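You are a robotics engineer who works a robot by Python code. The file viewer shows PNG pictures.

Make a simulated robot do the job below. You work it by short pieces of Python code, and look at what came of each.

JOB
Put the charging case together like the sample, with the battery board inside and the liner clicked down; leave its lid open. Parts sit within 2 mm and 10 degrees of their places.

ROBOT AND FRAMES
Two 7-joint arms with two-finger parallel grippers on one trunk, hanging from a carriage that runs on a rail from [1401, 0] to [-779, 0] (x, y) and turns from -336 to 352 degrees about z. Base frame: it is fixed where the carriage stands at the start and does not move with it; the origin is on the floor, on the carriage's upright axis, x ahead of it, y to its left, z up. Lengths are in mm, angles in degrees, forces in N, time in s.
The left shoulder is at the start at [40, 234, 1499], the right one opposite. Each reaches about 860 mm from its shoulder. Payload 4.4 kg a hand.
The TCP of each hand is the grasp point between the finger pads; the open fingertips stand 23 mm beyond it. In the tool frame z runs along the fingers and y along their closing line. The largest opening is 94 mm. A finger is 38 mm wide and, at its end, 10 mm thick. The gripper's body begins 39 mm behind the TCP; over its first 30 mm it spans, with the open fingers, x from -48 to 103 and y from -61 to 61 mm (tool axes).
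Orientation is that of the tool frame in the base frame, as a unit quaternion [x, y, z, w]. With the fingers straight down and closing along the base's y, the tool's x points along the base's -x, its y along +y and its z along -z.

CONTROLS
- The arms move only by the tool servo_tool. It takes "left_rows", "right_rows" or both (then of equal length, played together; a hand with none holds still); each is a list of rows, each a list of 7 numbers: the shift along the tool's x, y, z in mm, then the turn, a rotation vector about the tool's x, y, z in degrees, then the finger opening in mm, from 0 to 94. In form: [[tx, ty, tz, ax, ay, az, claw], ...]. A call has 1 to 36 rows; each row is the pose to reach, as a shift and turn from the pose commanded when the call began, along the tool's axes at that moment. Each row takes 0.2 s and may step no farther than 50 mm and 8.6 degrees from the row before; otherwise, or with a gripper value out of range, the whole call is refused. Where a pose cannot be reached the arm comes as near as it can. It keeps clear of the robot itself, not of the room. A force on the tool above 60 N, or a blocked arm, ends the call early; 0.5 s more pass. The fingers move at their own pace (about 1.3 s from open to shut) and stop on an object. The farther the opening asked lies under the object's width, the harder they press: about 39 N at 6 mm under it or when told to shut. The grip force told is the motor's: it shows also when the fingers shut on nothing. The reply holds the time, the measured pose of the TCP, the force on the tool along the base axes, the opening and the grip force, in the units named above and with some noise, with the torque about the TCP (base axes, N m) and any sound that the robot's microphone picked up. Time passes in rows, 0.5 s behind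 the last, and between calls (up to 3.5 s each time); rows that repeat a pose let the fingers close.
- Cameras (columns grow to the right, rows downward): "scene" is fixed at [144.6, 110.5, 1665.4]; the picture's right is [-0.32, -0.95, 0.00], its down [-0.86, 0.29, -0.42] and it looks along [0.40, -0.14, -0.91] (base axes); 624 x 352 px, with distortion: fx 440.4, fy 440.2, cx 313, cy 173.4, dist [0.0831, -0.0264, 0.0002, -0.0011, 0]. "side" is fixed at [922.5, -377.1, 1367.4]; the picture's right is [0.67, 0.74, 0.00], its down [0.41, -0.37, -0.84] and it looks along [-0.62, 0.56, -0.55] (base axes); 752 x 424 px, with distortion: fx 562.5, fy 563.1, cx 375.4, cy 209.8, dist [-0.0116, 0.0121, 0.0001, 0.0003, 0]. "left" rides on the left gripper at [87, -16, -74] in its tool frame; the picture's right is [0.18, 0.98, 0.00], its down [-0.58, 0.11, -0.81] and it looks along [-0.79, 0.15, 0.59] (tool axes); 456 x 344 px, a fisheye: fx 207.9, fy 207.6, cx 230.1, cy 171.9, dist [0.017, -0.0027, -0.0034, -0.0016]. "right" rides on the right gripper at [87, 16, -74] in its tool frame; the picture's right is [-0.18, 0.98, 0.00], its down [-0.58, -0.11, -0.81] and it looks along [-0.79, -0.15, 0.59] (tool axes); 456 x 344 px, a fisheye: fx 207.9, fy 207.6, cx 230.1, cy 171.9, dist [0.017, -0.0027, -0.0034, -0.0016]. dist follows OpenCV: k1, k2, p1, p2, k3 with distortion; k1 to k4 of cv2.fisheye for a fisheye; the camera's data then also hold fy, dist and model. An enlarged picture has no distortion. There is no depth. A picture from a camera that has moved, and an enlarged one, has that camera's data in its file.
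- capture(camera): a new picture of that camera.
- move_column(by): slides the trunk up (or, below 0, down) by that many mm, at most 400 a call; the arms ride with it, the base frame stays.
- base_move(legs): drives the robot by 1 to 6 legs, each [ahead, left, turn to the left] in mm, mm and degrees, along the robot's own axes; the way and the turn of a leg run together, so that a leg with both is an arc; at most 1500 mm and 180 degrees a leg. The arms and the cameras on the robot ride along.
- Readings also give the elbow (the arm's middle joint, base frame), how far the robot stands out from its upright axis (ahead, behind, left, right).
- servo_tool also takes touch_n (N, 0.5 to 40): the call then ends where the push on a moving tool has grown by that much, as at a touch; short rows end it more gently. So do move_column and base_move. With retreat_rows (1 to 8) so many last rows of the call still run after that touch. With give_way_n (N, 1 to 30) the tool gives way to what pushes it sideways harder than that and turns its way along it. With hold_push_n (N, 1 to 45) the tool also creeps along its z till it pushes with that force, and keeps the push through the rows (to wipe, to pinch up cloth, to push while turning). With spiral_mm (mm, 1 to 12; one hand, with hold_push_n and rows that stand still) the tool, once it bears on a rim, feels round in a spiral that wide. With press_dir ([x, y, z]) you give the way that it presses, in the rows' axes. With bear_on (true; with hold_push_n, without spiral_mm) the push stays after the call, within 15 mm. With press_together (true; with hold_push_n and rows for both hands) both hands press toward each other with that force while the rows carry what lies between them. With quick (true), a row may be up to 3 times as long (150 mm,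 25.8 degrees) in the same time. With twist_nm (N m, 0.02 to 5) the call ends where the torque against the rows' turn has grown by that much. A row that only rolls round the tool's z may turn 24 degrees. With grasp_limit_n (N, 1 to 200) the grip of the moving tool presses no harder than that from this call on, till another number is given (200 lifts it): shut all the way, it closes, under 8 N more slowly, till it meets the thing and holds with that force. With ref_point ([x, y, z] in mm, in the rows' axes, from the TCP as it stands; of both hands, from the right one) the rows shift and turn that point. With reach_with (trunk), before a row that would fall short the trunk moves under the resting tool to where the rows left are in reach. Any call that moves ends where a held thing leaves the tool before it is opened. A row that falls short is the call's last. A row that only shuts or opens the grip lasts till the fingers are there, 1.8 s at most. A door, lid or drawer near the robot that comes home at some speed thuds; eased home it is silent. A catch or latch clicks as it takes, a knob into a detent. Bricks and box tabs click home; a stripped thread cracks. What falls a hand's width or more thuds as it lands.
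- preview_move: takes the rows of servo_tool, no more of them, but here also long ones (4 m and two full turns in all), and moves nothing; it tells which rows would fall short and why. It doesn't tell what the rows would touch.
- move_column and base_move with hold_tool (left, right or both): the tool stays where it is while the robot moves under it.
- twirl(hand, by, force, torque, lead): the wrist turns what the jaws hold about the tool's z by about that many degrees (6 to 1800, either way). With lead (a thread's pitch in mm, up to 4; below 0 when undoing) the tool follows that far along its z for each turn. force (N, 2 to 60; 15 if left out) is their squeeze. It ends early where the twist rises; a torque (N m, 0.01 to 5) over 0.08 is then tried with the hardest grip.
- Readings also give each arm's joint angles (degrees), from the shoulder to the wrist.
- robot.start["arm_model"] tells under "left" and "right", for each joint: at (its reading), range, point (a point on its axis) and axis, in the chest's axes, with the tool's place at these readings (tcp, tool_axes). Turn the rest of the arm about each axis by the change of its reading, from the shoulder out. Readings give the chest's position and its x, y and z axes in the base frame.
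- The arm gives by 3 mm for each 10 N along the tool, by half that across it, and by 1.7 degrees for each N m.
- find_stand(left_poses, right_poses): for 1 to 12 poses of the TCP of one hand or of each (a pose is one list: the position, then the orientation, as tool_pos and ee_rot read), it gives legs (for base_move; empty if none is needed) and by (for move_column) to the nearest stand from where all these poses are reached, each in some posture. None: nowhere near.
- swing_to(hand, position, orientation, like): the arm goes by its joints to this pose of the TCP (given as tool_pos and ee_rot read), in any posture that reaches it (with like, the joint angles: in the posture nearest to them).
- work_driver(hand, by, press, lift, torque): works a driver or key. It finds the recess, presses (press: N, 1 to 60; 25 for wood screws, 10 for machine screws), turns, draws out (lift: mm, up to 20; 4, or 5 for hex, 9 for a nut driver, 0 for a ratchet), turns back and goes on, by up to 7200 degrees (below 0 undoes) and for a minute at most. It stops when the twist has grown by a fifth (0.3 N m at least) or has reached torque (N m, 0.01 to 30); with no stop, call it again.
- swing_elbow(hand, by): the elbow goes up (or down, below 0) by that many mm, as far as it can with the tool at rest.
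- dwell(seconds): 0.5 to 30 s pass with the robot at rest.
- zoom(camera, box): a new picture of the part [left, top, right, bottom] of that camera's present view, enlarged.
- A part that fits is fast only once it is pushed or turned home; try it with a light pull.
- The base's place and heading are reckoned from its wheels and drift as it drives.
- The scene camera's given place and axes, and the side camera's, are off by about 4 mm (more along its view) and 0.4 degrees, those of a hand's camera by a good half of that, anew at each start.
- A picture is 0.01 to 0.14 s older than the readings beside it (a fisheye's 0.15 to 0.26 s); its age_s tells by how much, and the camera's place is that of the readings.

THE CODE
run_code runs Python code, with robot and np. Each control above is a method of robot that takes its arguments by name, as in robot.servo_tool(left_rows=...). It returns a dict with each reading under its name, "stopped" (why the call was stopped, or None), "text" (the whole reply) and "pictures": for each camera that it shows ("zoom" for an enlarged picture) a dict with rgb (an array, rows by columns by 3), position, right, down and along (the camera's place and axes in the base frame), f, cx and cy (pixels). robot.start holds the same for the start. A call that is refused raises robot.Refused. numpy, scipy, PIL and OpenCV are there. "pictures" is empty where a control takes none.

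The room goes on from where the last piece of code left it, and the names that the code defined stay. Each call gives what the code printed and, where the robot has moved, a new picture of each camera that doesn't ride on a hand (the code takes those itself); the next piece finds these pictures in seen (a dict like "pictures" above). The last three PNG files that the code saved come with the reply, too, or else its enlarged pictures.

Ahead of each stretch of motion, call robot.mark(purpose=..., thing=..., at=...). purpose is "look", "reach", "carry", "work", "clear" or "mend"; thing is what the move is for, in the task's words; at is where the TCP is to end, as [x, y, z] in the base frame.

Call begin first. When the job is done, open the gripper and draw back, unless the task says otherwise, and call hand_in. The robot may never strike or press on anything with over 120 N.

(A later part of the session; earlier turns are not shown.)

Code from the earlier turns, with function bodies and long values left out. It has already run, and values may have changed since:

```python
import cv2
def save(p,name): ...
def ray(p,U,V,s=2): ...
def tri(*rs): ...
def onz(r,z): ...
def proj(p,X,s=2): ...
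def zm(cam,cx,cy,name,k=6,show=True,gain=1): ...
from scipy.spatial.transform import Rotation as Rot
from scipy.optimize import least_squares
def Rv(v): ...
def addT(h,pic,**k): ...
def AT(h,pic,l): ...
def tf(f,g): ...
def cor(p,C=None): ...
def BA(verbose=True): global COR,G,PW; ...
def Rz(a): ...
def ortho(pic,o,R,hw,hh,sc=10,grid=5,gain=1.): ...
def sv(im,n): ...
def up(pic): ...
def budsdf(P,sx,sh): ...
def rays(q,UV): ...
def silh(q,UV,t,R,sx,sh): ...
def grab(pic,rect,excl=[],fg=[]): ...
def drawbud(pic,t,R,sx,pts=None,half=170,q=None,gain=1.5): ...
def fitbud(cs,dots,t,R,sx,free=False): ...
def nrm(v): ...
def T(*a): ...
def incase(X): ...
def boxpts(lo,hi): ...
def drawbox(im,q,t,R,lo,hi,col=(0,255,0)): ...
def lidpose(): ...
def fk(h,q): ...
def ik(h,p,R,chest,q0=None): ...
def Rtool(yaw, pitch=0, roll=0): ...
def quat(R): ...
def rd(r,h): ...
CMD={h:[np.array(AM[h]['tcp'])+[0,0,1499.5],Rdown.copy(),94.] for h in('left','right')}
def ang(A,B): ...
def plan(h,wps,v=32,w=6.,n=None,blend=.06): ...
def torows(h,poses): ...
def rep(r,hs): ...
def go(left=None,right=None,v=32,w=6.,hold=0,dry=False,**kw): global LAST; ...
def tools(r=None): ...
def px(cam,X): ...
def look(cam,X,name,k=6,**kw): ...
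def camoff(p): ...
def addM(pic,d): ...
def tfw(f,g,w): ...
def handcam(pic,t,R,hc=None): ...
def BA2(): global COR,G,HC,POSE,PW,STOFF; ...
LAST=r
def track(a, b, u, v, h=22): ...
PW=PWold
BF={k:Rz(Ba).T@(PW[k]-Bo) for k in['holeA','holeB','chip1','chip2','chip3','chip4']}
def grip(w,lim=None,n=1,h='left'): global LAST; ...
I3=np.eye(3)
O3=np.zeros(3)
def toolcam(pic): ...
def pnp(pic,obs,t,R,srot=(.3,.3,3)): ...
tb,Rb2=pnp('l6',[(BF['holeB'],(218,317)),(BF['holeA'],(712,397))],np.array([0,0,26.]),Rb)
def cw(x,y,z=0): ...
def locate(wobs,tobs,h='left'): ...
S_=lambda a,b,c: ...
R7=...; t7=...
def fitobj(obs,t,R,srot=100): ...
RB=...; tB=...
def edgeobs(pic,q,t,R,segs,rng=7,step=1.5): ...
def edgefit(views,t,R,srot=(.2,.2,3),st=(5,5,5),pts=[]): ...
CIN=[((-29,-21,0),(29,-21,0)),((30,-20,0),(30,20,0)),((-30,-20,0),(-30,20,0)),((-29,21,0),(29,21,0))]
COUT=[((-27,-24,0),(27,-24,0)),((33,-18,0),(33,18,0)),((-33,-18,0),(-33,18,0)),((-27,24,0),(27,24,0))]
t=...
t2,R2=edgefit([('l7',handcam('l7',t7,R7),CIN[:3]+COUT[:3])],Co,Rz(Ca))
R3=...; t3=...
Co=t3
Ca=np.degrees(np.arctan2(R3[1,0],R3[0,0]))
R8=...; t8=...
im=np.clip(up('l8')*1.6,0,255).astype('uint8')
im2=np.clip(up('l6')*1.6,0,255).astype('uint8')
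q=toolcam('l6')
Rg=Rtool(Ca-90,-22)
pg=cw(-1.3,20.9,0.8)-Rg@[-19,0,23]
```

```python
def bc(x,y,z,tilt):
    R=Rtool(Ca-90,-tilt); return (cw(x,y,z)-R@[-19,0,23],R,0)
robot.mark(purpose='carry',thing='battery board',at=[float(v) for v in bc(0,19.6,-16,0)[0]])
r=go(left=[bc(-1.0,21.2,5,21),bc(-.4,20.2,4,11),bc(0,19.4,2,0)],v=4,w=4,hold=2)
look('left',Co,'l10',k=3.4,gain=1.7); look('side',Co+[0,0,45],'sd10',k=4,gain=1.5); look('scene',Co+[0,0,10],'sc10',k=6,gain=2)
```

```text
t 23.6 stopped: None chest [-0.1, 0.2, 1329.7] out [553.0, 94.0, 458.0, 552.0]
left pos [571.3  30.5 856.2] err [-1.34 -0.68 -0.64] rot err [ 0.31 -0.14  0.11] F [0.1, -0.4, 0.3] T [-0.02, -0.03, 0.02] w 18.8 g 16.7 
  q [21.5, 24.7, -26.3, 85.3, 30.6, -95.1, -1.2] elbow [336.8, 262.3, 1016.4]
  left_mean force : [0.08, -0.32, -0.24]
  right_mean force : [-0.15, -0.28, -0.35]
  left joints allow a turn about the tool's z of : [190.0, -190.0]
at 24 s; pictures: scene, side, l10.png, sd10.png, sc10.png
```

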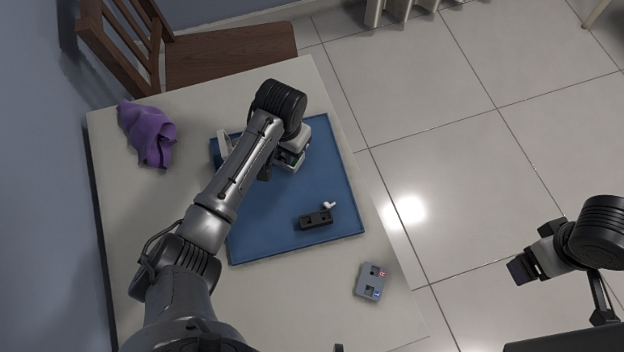

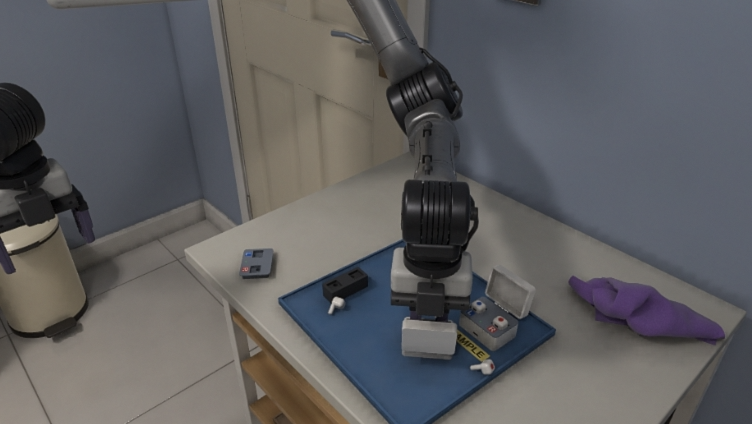

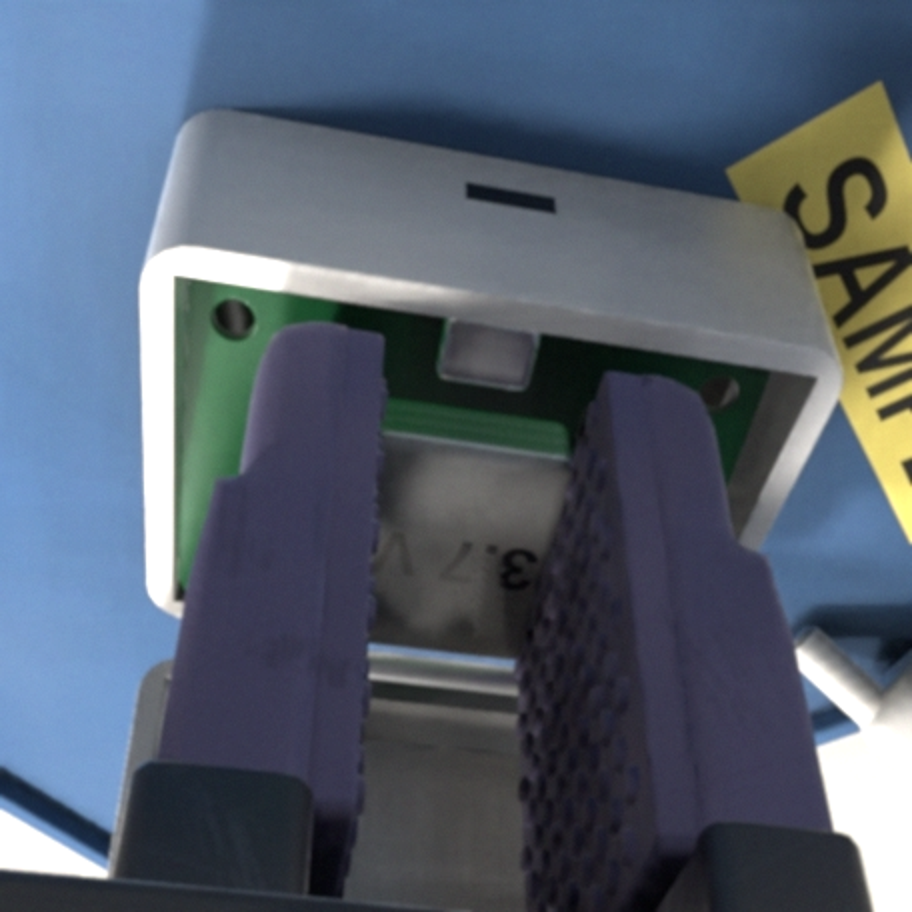

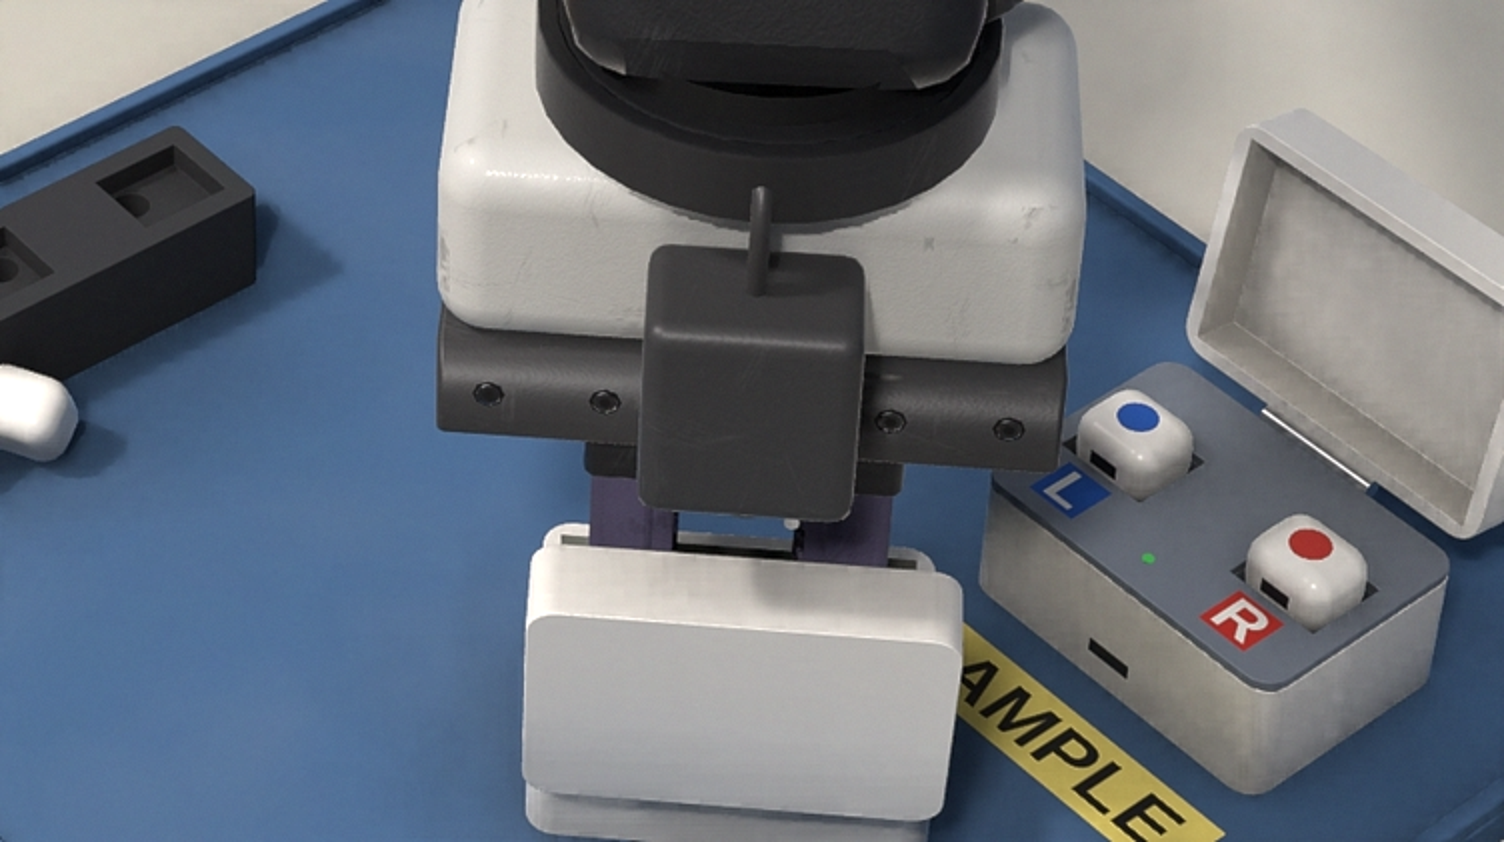

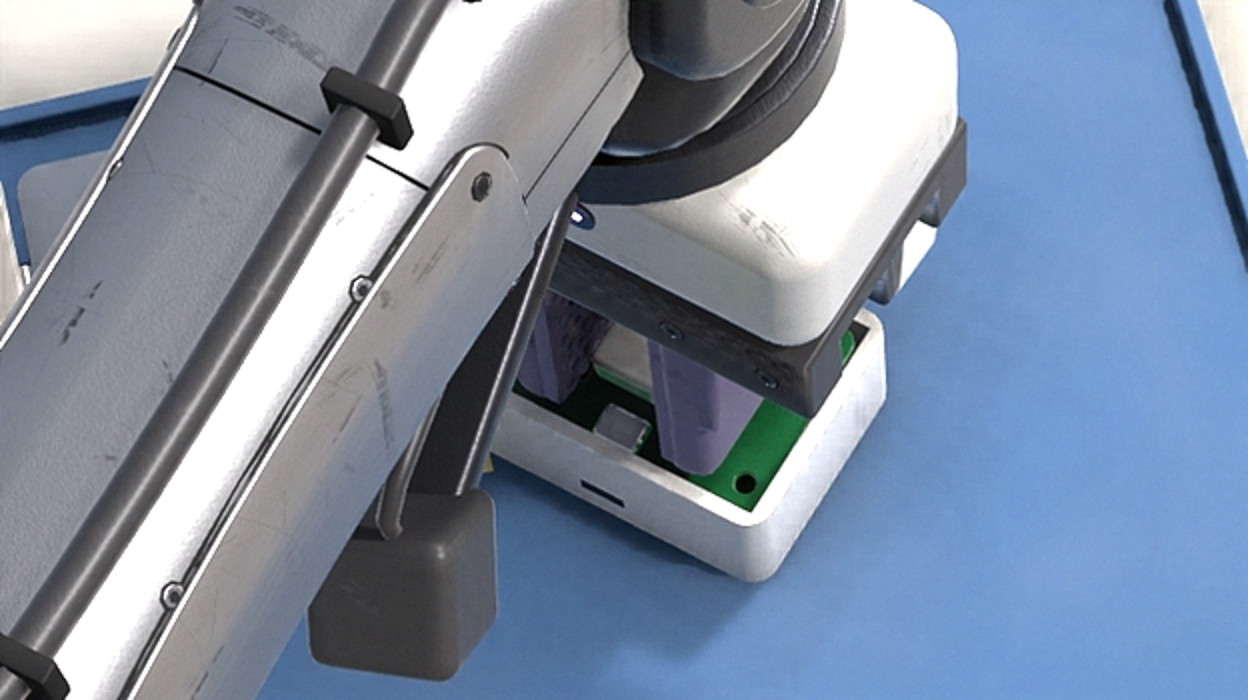

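```python
def scr(pic,l): return [(pic,S_(-1,a,b),uv) for (a,b),uv in zip([(-1,1),(-1,2),(1,2),(1,1)],l) if uv]
t10,R10=locate([('l10',cw(30,-21),(175,276)),('l10',cw(-30,-21),(817,377)),('l10',cw(30,21),(176,602)),('l10',PW['lab3'],(881,81))],
 scr('sd10',[(487,394),(605,401),(890,422),(1008,429)])+[('sc10',S_(1,-1,1),(767,380)),('sc10',S_(1,-1,2),(672,331))])
print('tool in case',incase(t10))
q=handcam('l10',t10,R10); qs=cor('sc10')
tB,RB=edgefit([('l10',q,[((-6,16.8,7.8),(6,16.8,7.8))]),('sc10',qs,[((24,19.5,0),(26,19.5,0))])],cw(1.3,0,-2),Rz(Ca)@Rv([7,0,0]),srot=(4,.5,.5),pts=[(q,BF['holeB'],(233,319)),(q,BF['holeA'],(720,392)),(qs,BF['holeB'],(745,484))])
print(incase(tB),np.degrees(Rot.from_matrix(Rz(Ca).T@RB).as_rotvec()))
for P in [(0,-19.5,-1.6),(0,19.5,-1.6),(24,-14,-1.6),(-24,-14,-1.6)]: print(P,incase(tB+RB@P))
print([incase(onz(ray(cor('sc_case'),u,v),Co[2]-15.9)) for u,v in[(673,482),(902,597)]])
print(incase(tri(ray(cor('sc_case'),673,482),ray(handcam('r0_case',*POSE['right',0]),289,582))[0]))
```

```text
res [-0.9  0.4 -1.   3.5 -2.4 -0.1  1.5 -0.3 -0.2 -0.9 -1.2  0.1 -0.7 -0.7 -0.1  0.4  0.3 -1.7  0.8 -0.8  0.1  2.5 -0.  -1.6  0.3 -0.2]
tool [571.01  31.59 856.15] minus cmd [-1.63  0.4  -0.69] rot [ 0.07 -0.09  0.08]
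tool in case [ 0.95 -0.98 24.31]
edgefit n [8, 1] med 0.3066845816101359 dx [-0.77  1.44  0.49  1.69 -0.4   0.35]
[ 0.91 -1.59 -1.51] [ 8.69 -0.42  0.33]
(0, -19.5, -1.6) [  1.04 -20.62  -6.04]
(0, 19.5, -1.6) [ 0.8  17.93 -0.15]
(24, -14, -1.6) [ 25.01 -15.06  -5.02]
(-24, -14, -1.6) [-22.99 -15.31  -5.39]
[array([-23.87, -13.65, -15.9 ]), array([ 23.97, -13.2 , -15.9 ])]
[-23.13 -14.01 -15.85]
at 24 s; pictures: none, as the robot has not moved
```

```python
tb=R10.T@(tB-t10); Rb2=R10.T@RB; print(tb)
def rel(d,w=None,R=None,h='left'): return (CMD[h][0]+np.asarray(d,float),CMD[h][1] if R is None else R,CMD[h][2] if w is None else w)
r=go(left=[rel(Rz(Ca)@[-.9,1.1,-3]),rel(Rz(Ca)@[-.9,1.1,-9])],v=3,hold=1)
look('left',Co,'l11',k=3.2,gain=1.7); look('side',Co+[0,0,45],'sd11',k=4,gain=1.5); look('scene',Co+[0,0,10],'sc11',k=6,gain=2)
```

```text
[ 0.61 -0.01 25.82]
t 24.9 stopped: None chest [-0.1, 0.2, 1329.7] out [556.0, 94.0, 455.0, 552.0]
left pos [574.5  31.4 848.4] err [0.45 0.44 0.56] rot err [ 0.31 -0.14  0.11] F [0.3, 0.4, -0.6] T [0.0, 0.01, -0.02] w 18.8 g 17.0 
  q [21.8, 24.3, -26.5, 83.3, 30.3, -93.6, -1.9] elbow [340.0, 256.7, 1020.4]
  left joints allow a turn about the tool's z of : [190.0, -200.0]
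at 25 s; pictures: scene, side, l11.png, sd11.png, sc11.png
```

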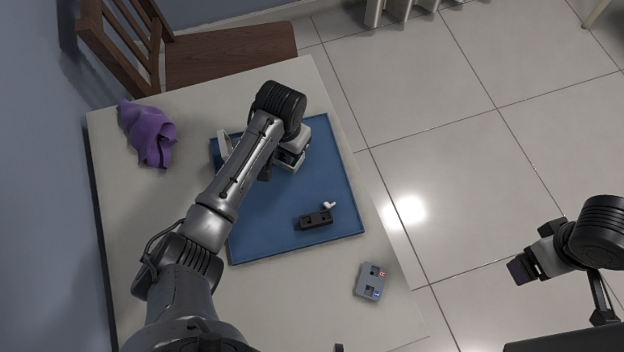

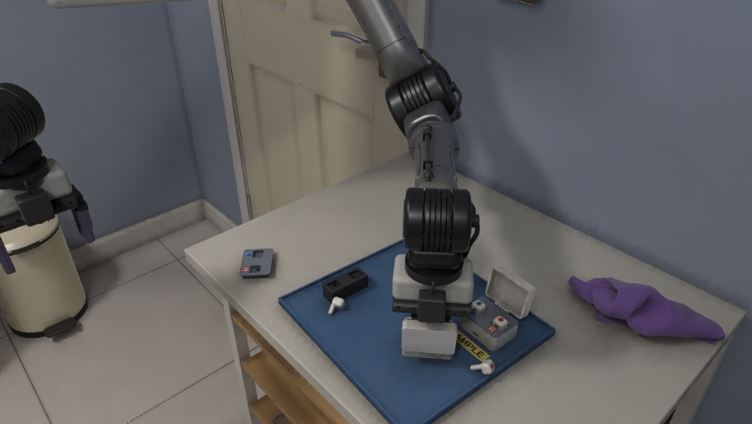

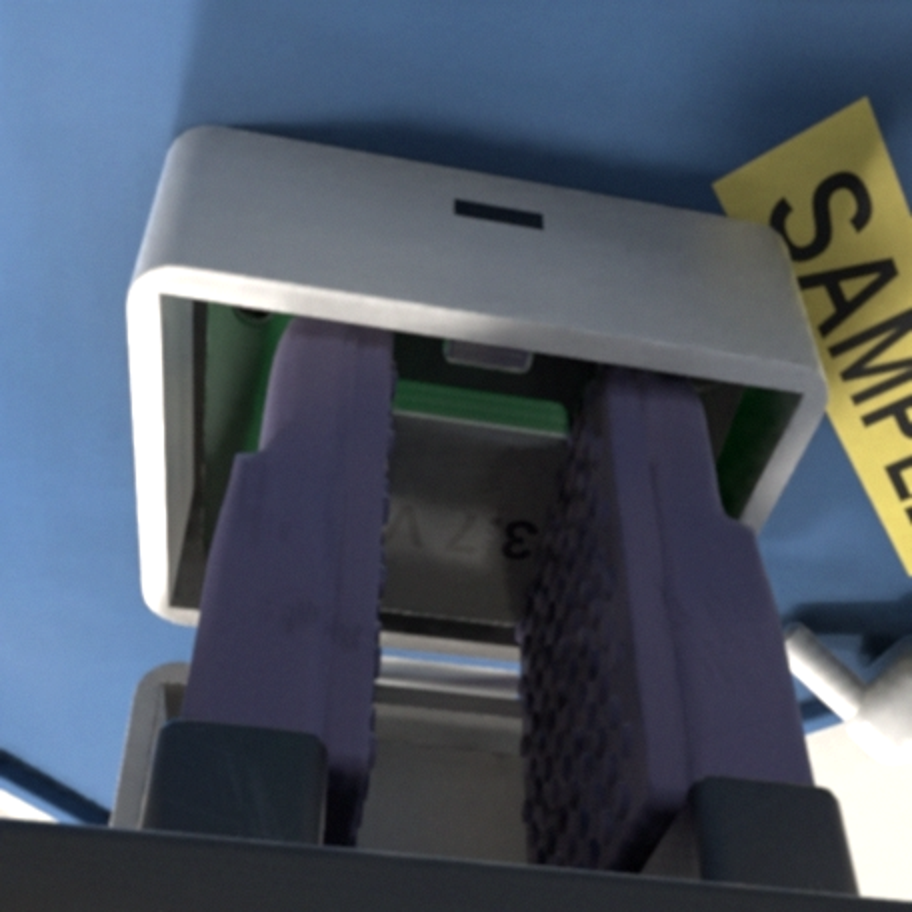

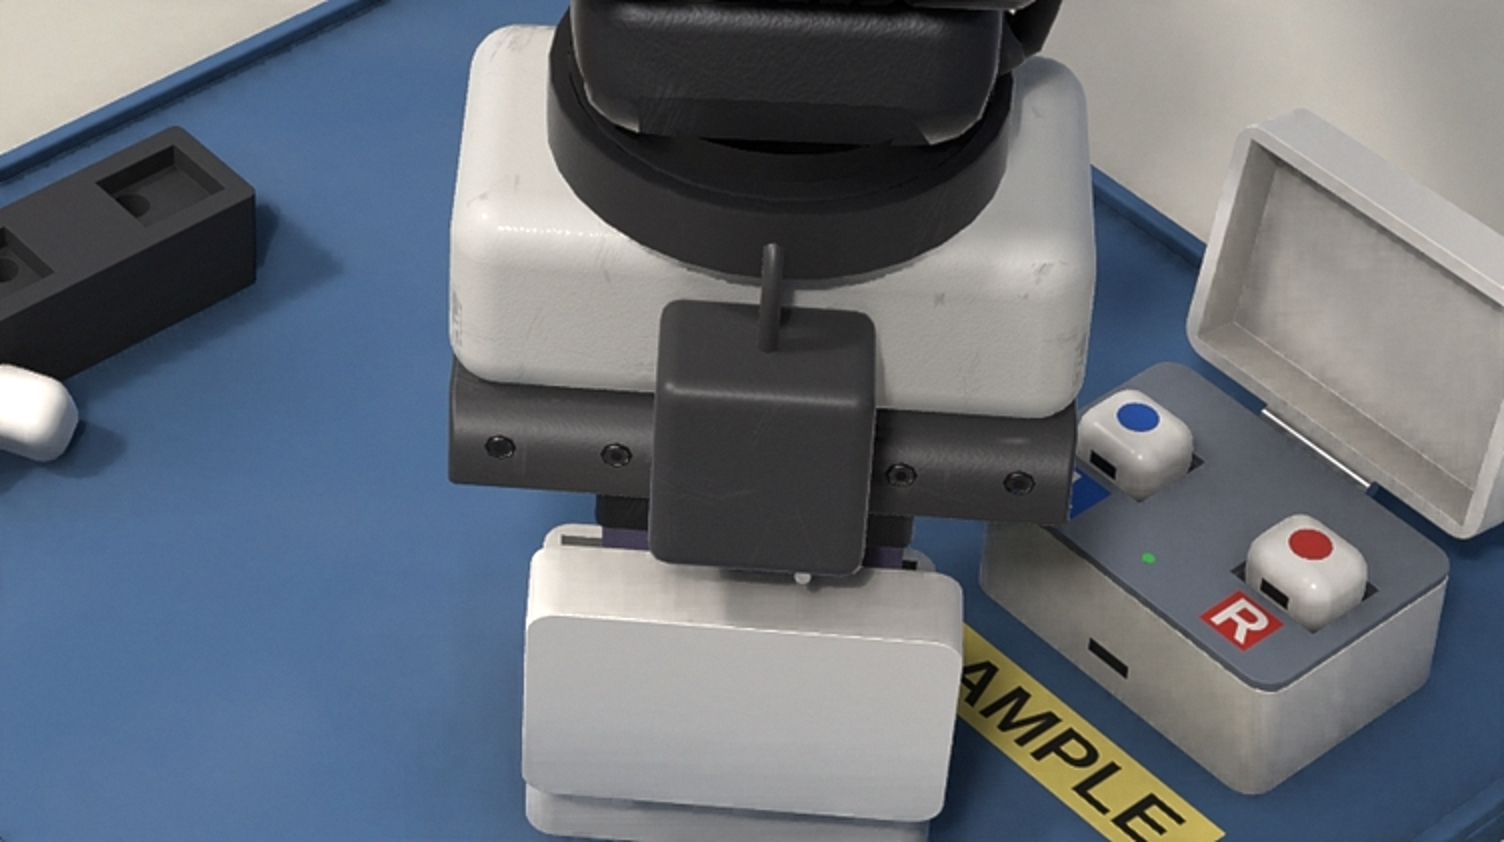

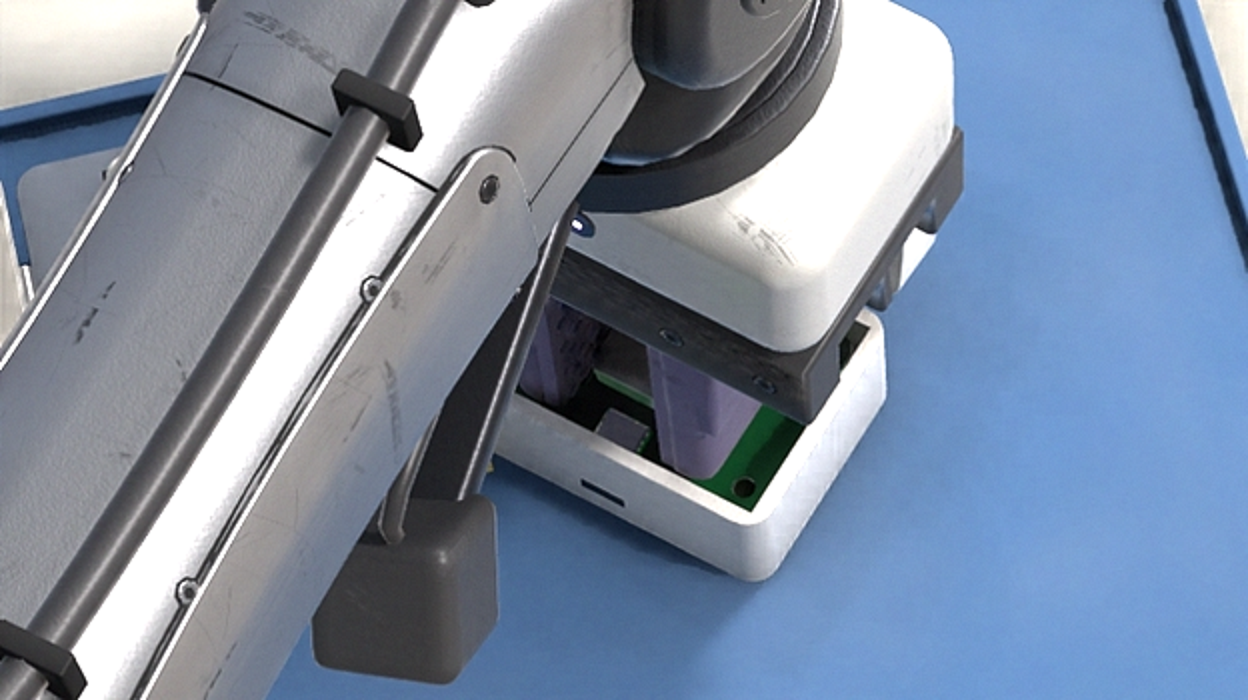

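```python
t11,R11=locate([('l11',cw(30,-21),(160,294)),('l11',cw(-30,-21),(803,392)),('l11',cw(30,21),(169,605)),('l11',PW['lab3'],(867,96))],
 scr('sd11',[(499,447),(616,454),(901,475),(1018,482)])+[('sc11',S_(1,-1,1),(765,385)),('sc11',S_(1,-1,2),(672,337))])
print('tool in case',incase(t11))
tB=t11+R11@tb; RB=R11@Rb2
for P in [(0,-19.5,-1.6),(0,19.5,-1.6),(24,-14,-1.6),(-24,-14,-1.6)]: print(P,incase(tB+RB@P))
print(proj(cor('sc11'),tB+RB@BF['holeB']),proj(handcam('l11',t11,R11),tB+RB@BF['holeB']))
for pic,uv in[('l10',(529,391)),('l11',(527,373))]: o,d=ray(toolcam(pic),*uv); print(o+d*(24.5-o[2])/d[2])
```

```text
res [-0.7 -0.7 -1.2  2.7 -1.3  1.5  0.9 -0.3 -0.3 -1.  -0.7 -0.  -1.1 -0.8  0.1  0.3  0.6 -1.   0.2 -0.5  0.1  1.3 -0.6 -1.1  0.5 -0.1]
tool [574.22  31.29 847.82] minus cmd [ 0.17  0.33 -0.03] rot [ 0.15 -0.07  0.1 ]
tool in case [-1.25  1.37 15.97]
(0, -19.5, -1.6) [ -1.17 -18.31 -14.35]
(0, 19.5, -1.6) [-1.42 20.25 -8.5 ]
(24, -14, -1.6) [ 22.79 -12.74 -13.36]
(-24, -14, -1.6) [-25.2  -13.   -13.69]
[743.42 487.66] [252.71 305.21]
[13.85  4.4  24.5 ]
[13.82  4.11 24.5 ]
at 25 s; pictures: none, as the robot has not moved
```

```python
p0,R0,_=CMD['left']; d=Rz(Ca)@[1.05,-1.05,0]
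ps=[(p0+d+[0,0,-z],R0,0) for z in(0,.3,.8,1.6,2.8,4.2,5.6,7)]
def play(ps,h='left',**kw):
    global LAST
    r=robot.servo_tool(**{h+'_rows':torows(h,ps)},**kw); LAST=r; CMD[h]=list(ps[-1]); rep(r,[h])
    if r['stopped'] or 'hold_push_n' in kw: print('(cmd not updated for the stop)')
    return r
r=play(ps,touch_n=2.5)
print(incase(rd(r,'left')[0]))
look('left',Co,'l12',k=3.2,gain=2); look('side',Co+[0,0,45],'sd12',k=4,gain=1.5); look('scene',Co+[0,0,10],'sc12',k=6,gain=2.5)
```

```text
t 26.4 stopped: stopped in row 5 (left hand): the force on the tool changed by as much as was asked; the commanded pose now lies on the row's line, as far along as the tool got chest [-0.1, 0.1, 1329.7] out [554.0, 94.0, 455.0, 552.0]
left pos [572.1  30.7 846.4] err [-0.47 -0.35  5.56] rot err [ 0.16 -0.2   0.11] F [0.5, 0.7, 0.9] T [-0.01, -0.01, -0.01] w 18.8 g 16.9 
  q [21.5, 24.4, -26.6, 83.5, 30.2, -93.4, -1.8] elbow [335.7, 256.5, 1018.4]
  left joints allow a turn about the tool's z of : [190.0, -190.0]
  stopped in row 5 (left hand) : the force on the tool changed by as much as was asked; the commanded pose now lies on the row's line, as far along as the tool got
(cmd not updated for the stop)
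[ 0.73  0.4  14.56]
at 26 s; pictures: scene, side, l12.png, sd12.png, sc12.png
```

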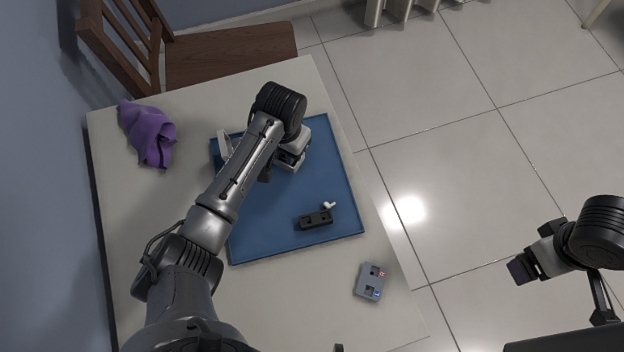

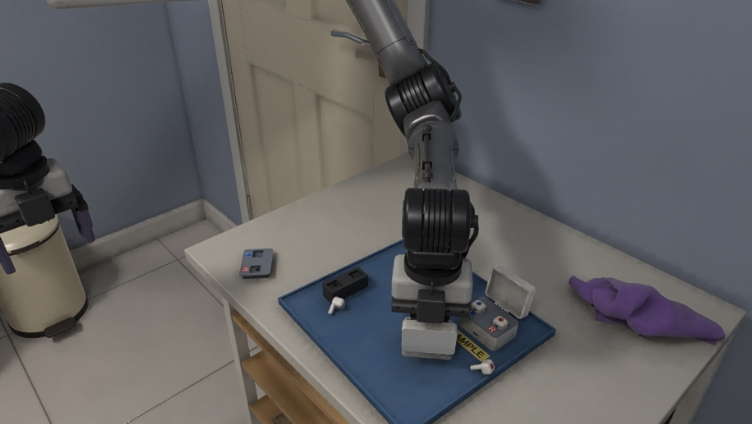

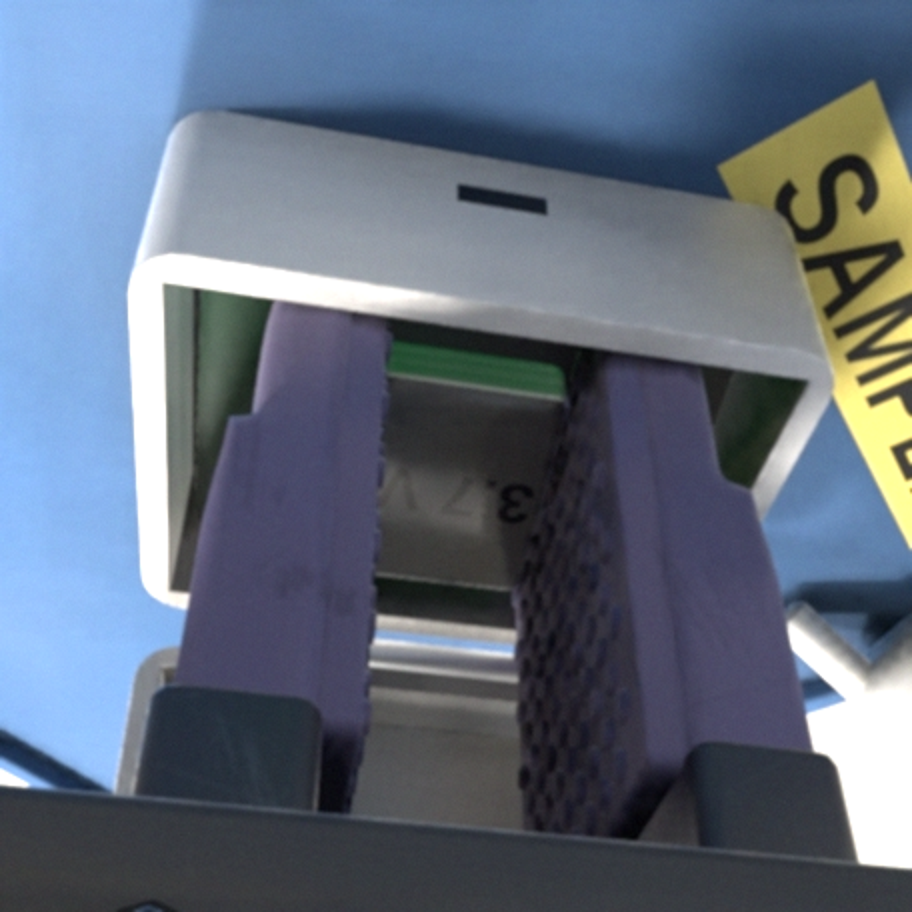

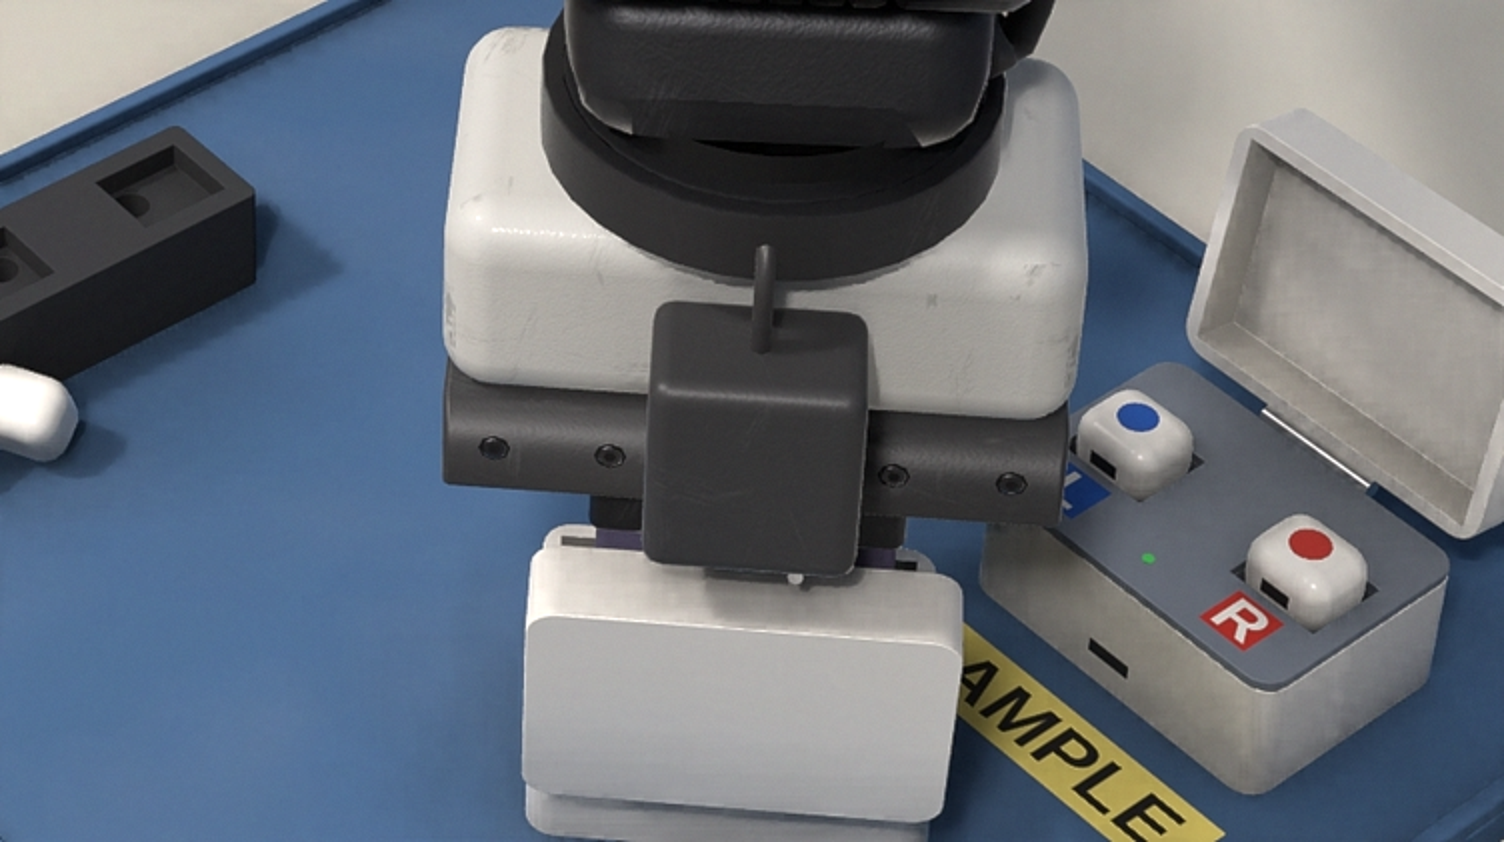

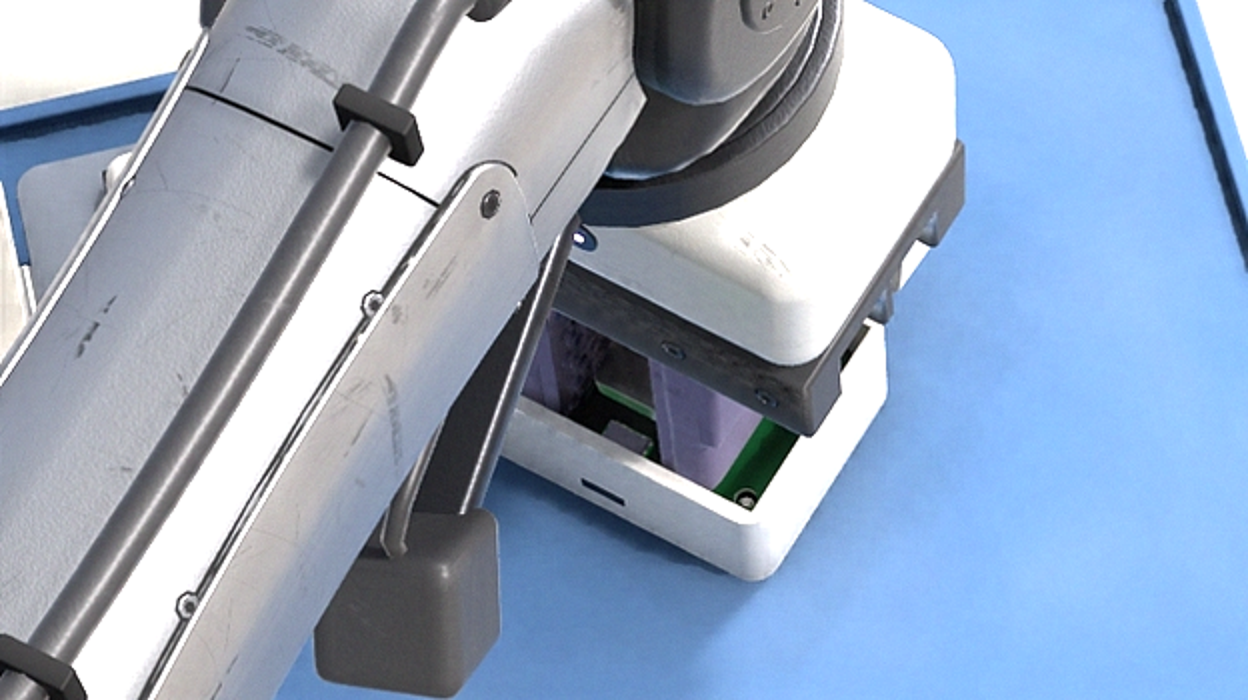

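```python
t12,R12=locate([('l12',cw(30,-21),(164,283)),('l12',cw(-30,-21),(810,380)),('l12',cw(30,21),(170,590)),('l12',PW['lab3'],(874,79))],
 scr('sd12',[(493,447),(609,455),(894,476),(1011,483)])+[('sc12',S_(1,-1,1),(766,398)),('sc12',S_(1,-1,2),(673,350))])
print('tool in case',incase(t12))
tB=t12+R12@tb; RB=R12@Rb2
for P in [(0,-19.5,-1.6),(0,19.5,-1.6),(24,-14,-1.6),(-24,-14,-1.6)]: print(P,incase(tB+RB@P))
def crop(pic,X,half=60,k=6,gain=2,q=None,marks=[]):
    q=q or cor(pic); c=proj(q,X).astype(int); im=cv2.getRectSubPix(up(pic),(2*half+1,2*half+1),(float(c[0]),float(c[1]))); im=np.clip(cv2.resize(im,None,fx=k,fy=k,interpolation=cv2.INTER_CUBIC)*float(gain),0,255).astype('uint8')
    for m,col in marks: u=(proj(q,m)-c+half+.5)*k; cv2.circle(im,(int(u[0]),int(u[1])),2,col,-1)
    return im
mk=[(cw(24,-14,-15.9),(255,0,0))]
sv(np.hstack([crop('sc_case',cw(24,-14,-16),40,marks=mk),crop('sc12',cw(24,-14,-16),40,gain=3,marks=mk+[(tB+RB@BF['holeB'],(0,255,255))])]),'a')
```

```text
res [-1.6 -1.6 -1.5  1.5 -1.6  0.3  1.1  0.1 -0.3 -0.6 -0.3 -0.3 -1.4 -0.7 -0.5  0.6  0.6 -0.5  0.4  0.   0.8  2.4 -0.2 -0.6  1.2 -0.4]
tool [572.53  31.61 846.22] minus cmd [-0.04  0.57  5.38] rot [ 0.07 -0.02  0.05]
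tool in case [-0.2  -0.   14.38]
(0, -19.5, -1.6) [ -0.09 -19.66 -15.95]
(0, 19.5, -1.6) [ -0.31  18.9  -10.09]
(24, -14, -1.6) [ 23.88 -14.11 -14.92]
(-24, -14, -1.6) [-24.12 -14.33 -15.33]
at 26 s; pictures: a.png
```

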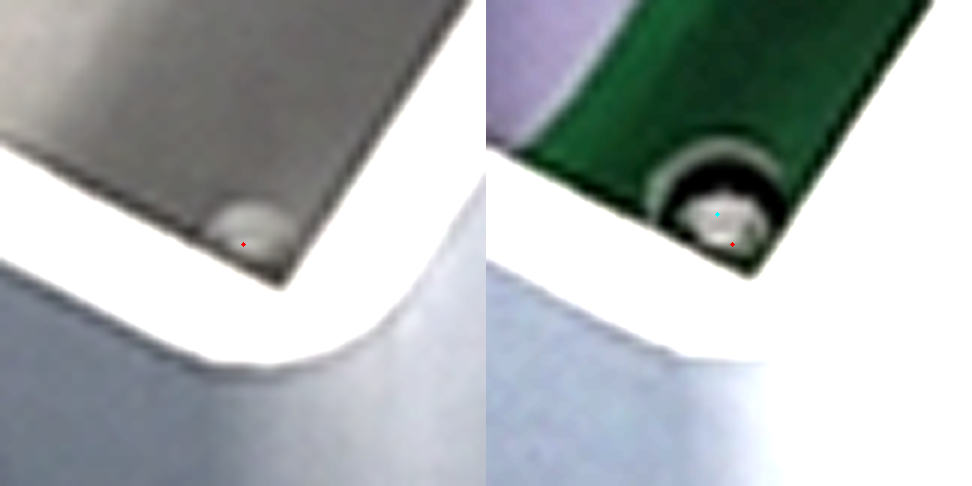

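```python
CMD['left'][0]=np.r_[CMD['left'][0][:2],846.3]
p0,R0,_=CMD['left']; d=Rz(Ca)@[-.1,.25,0]
r=play([(p0+d+[0,0,-z],R0,0) for z in(.8,2,3.2,4.4,5.4,6)],touch_n=4)
print(incase(rd(r,'left')[0]))
look('left',Co,'l13',k=3.2,gain=2); look('scene',Co+[0,0,10],'sc13',k=6,gain=2.5)
sv(crop('sc13',cw(24,-14,-16),60,gain=2.5,marks=mk),'a')
```

```text
t 28.1 stopped: stopped in row 6 (left hand): the force on the tool changed by as much as was asked; the commanded pose now lies on the row's line, as far along as the tool got chest [-0.1, 0.1, 1329.6] out [555.0, 94.0, 454.0, 552.0]
left pos [572.9  31.5 842.3] err [0.09 0.57 2.  ] rot err [ 0.16 -0.2   0.11] F [0.1, -1.3, 0.4] T [0.01, 0.01, 0.04] w 18.8 g 17.5 
  q [21.5, 24.2, -26.7, 82.9, 30.1, -92.9, -1.9] elbow [335.1, 254.4, 1020.0]
  left joints allow a turn about the tool's z of : [190.0, -190.0]
  stopped in row 6 (left hand) : the force on the tool changed by as much as was asked; the commanded pose now lies on the row's line, as far along as the tool got
(cmd not updated for the stop)
[-0.4   0.33 10.46]
at 28 s; pictures: scene, side, l13.png, sc13.png, a.png
```

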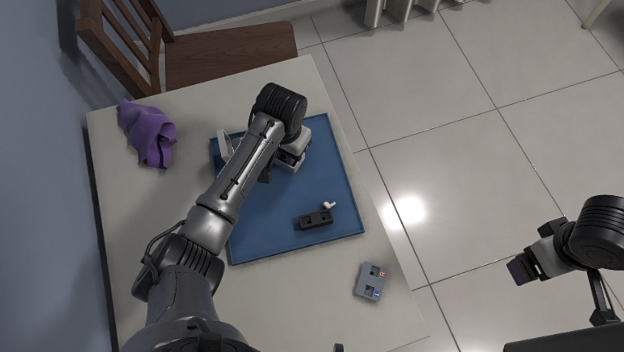

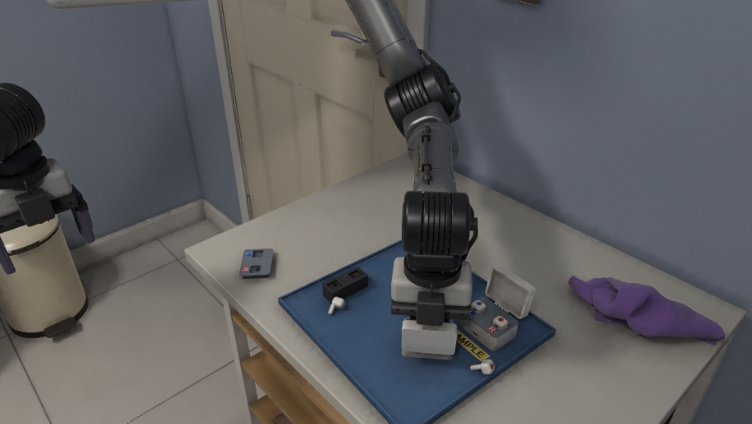

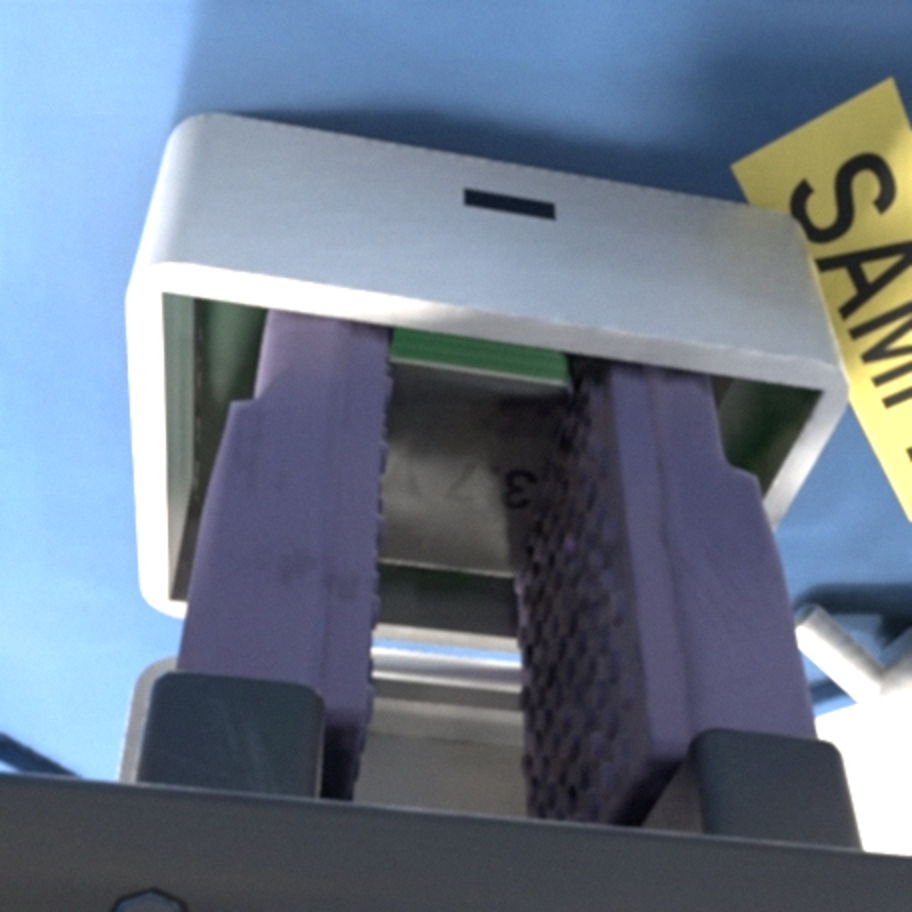

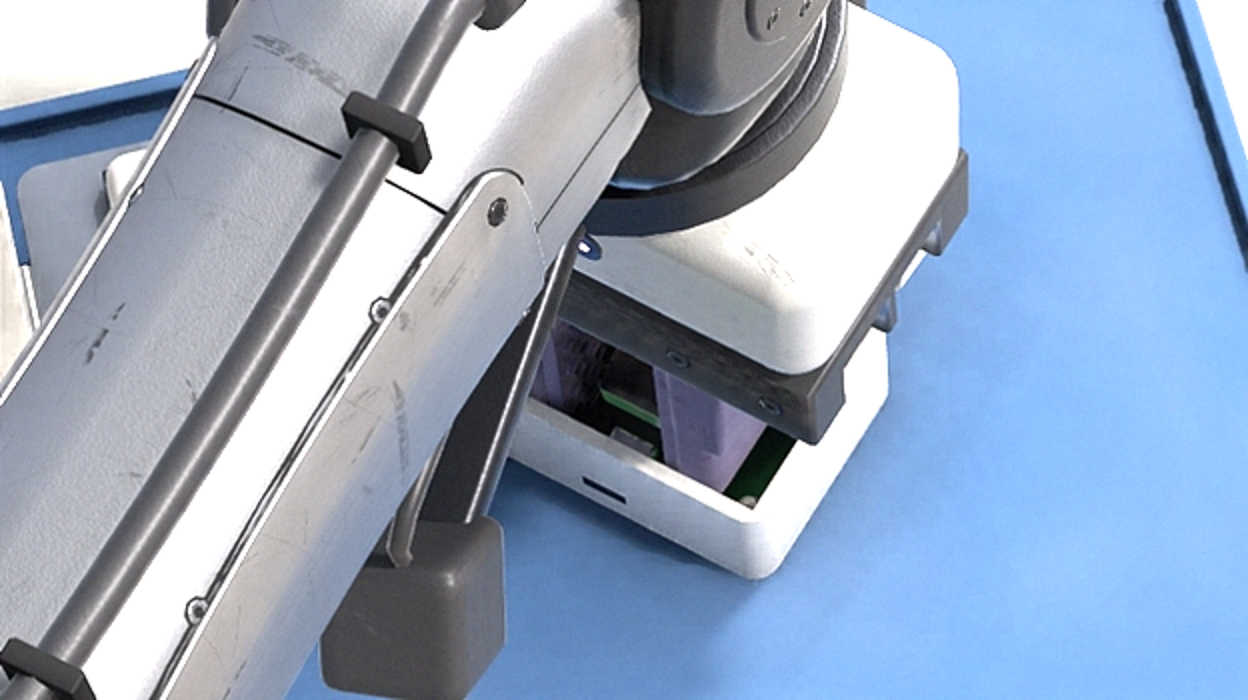

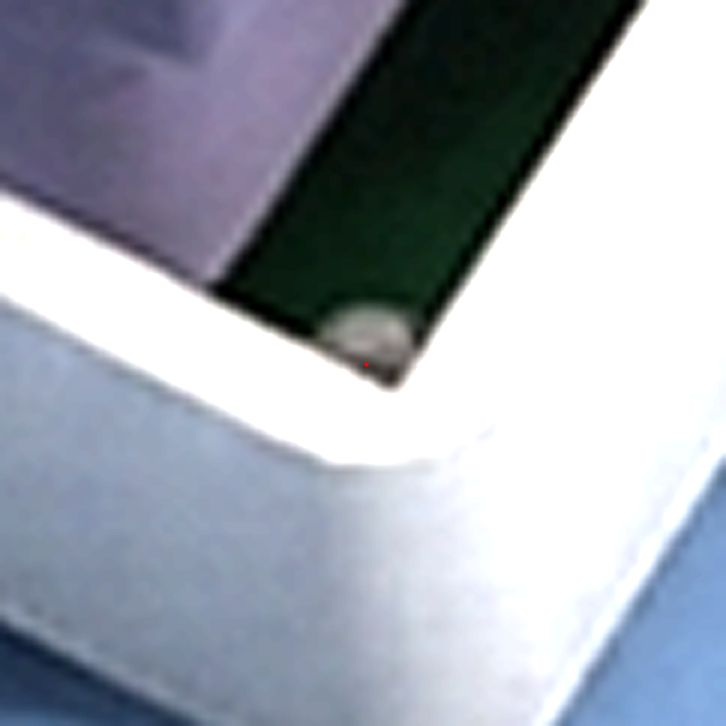

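```python
CMD['left'][0]=np.r_[CMD['left'][0][:2],842.2]
robot.mark(purpose='clear',thing='battery board',at=[572,31,880])
grip(26)
r=go(left=[rel([0,0,20]),rel(Rz(Ca)@[0,-3,40],34)],v=12,hold=1)
look('left',Co-[0,0,8],'l14',k=3.8,gain=2); look('scene',Co+[0,0,10],'sc14',k=6,gain=2)
```

```text
t 29.1 stopped: None chest [-0.1, 0.1, 1329.7] out [555.0, 94.0, 454.0, 552.0]
left pos [572.9  31.5 842.3] err [0.09 0.57 0.1 ] rot err [ 0.16 -0.2   0.11] F [0.0, 0.5, 0.1] T [-0.01, 0.02, -0.03] w 25.9 g 0.2 
  q [21.5, 24.2, -26.7, 82.9, 30.1, -92.9, -1.9] elbow [335.1, 254.4, 1020.0]
  left_mean force : [0.05, -0.09, -0.03]
  right_mean force : [-0.2, 0.17, 0.08]
  left joints allow a turn about the tool's z of : [190.0, -190.0]
t 30.6 stopped: None chest [-0.0, 0.1, 1329.7] out [553.0, 94.0, 464.0, 552.0]
left pos [571.7  33.3 884.9] err [0.89 0.13 2.7 ] rot err [ 0.07 -0.41  0.11] F [-0.7, 0.5, -0.1] T [0.01, -0.01, -0.03] w 33.4 g 0.1 
  q [22.0, 25.7, -25.4, 89.4, 31.7, -99.0, -0.1] elbow [343.1, 262.5, 1019.8]
  left joints allow a turn about the tool's z of : [190.0, -190.0]
at 31 s; pictures: scene, side, l14.png, sc14.png
```

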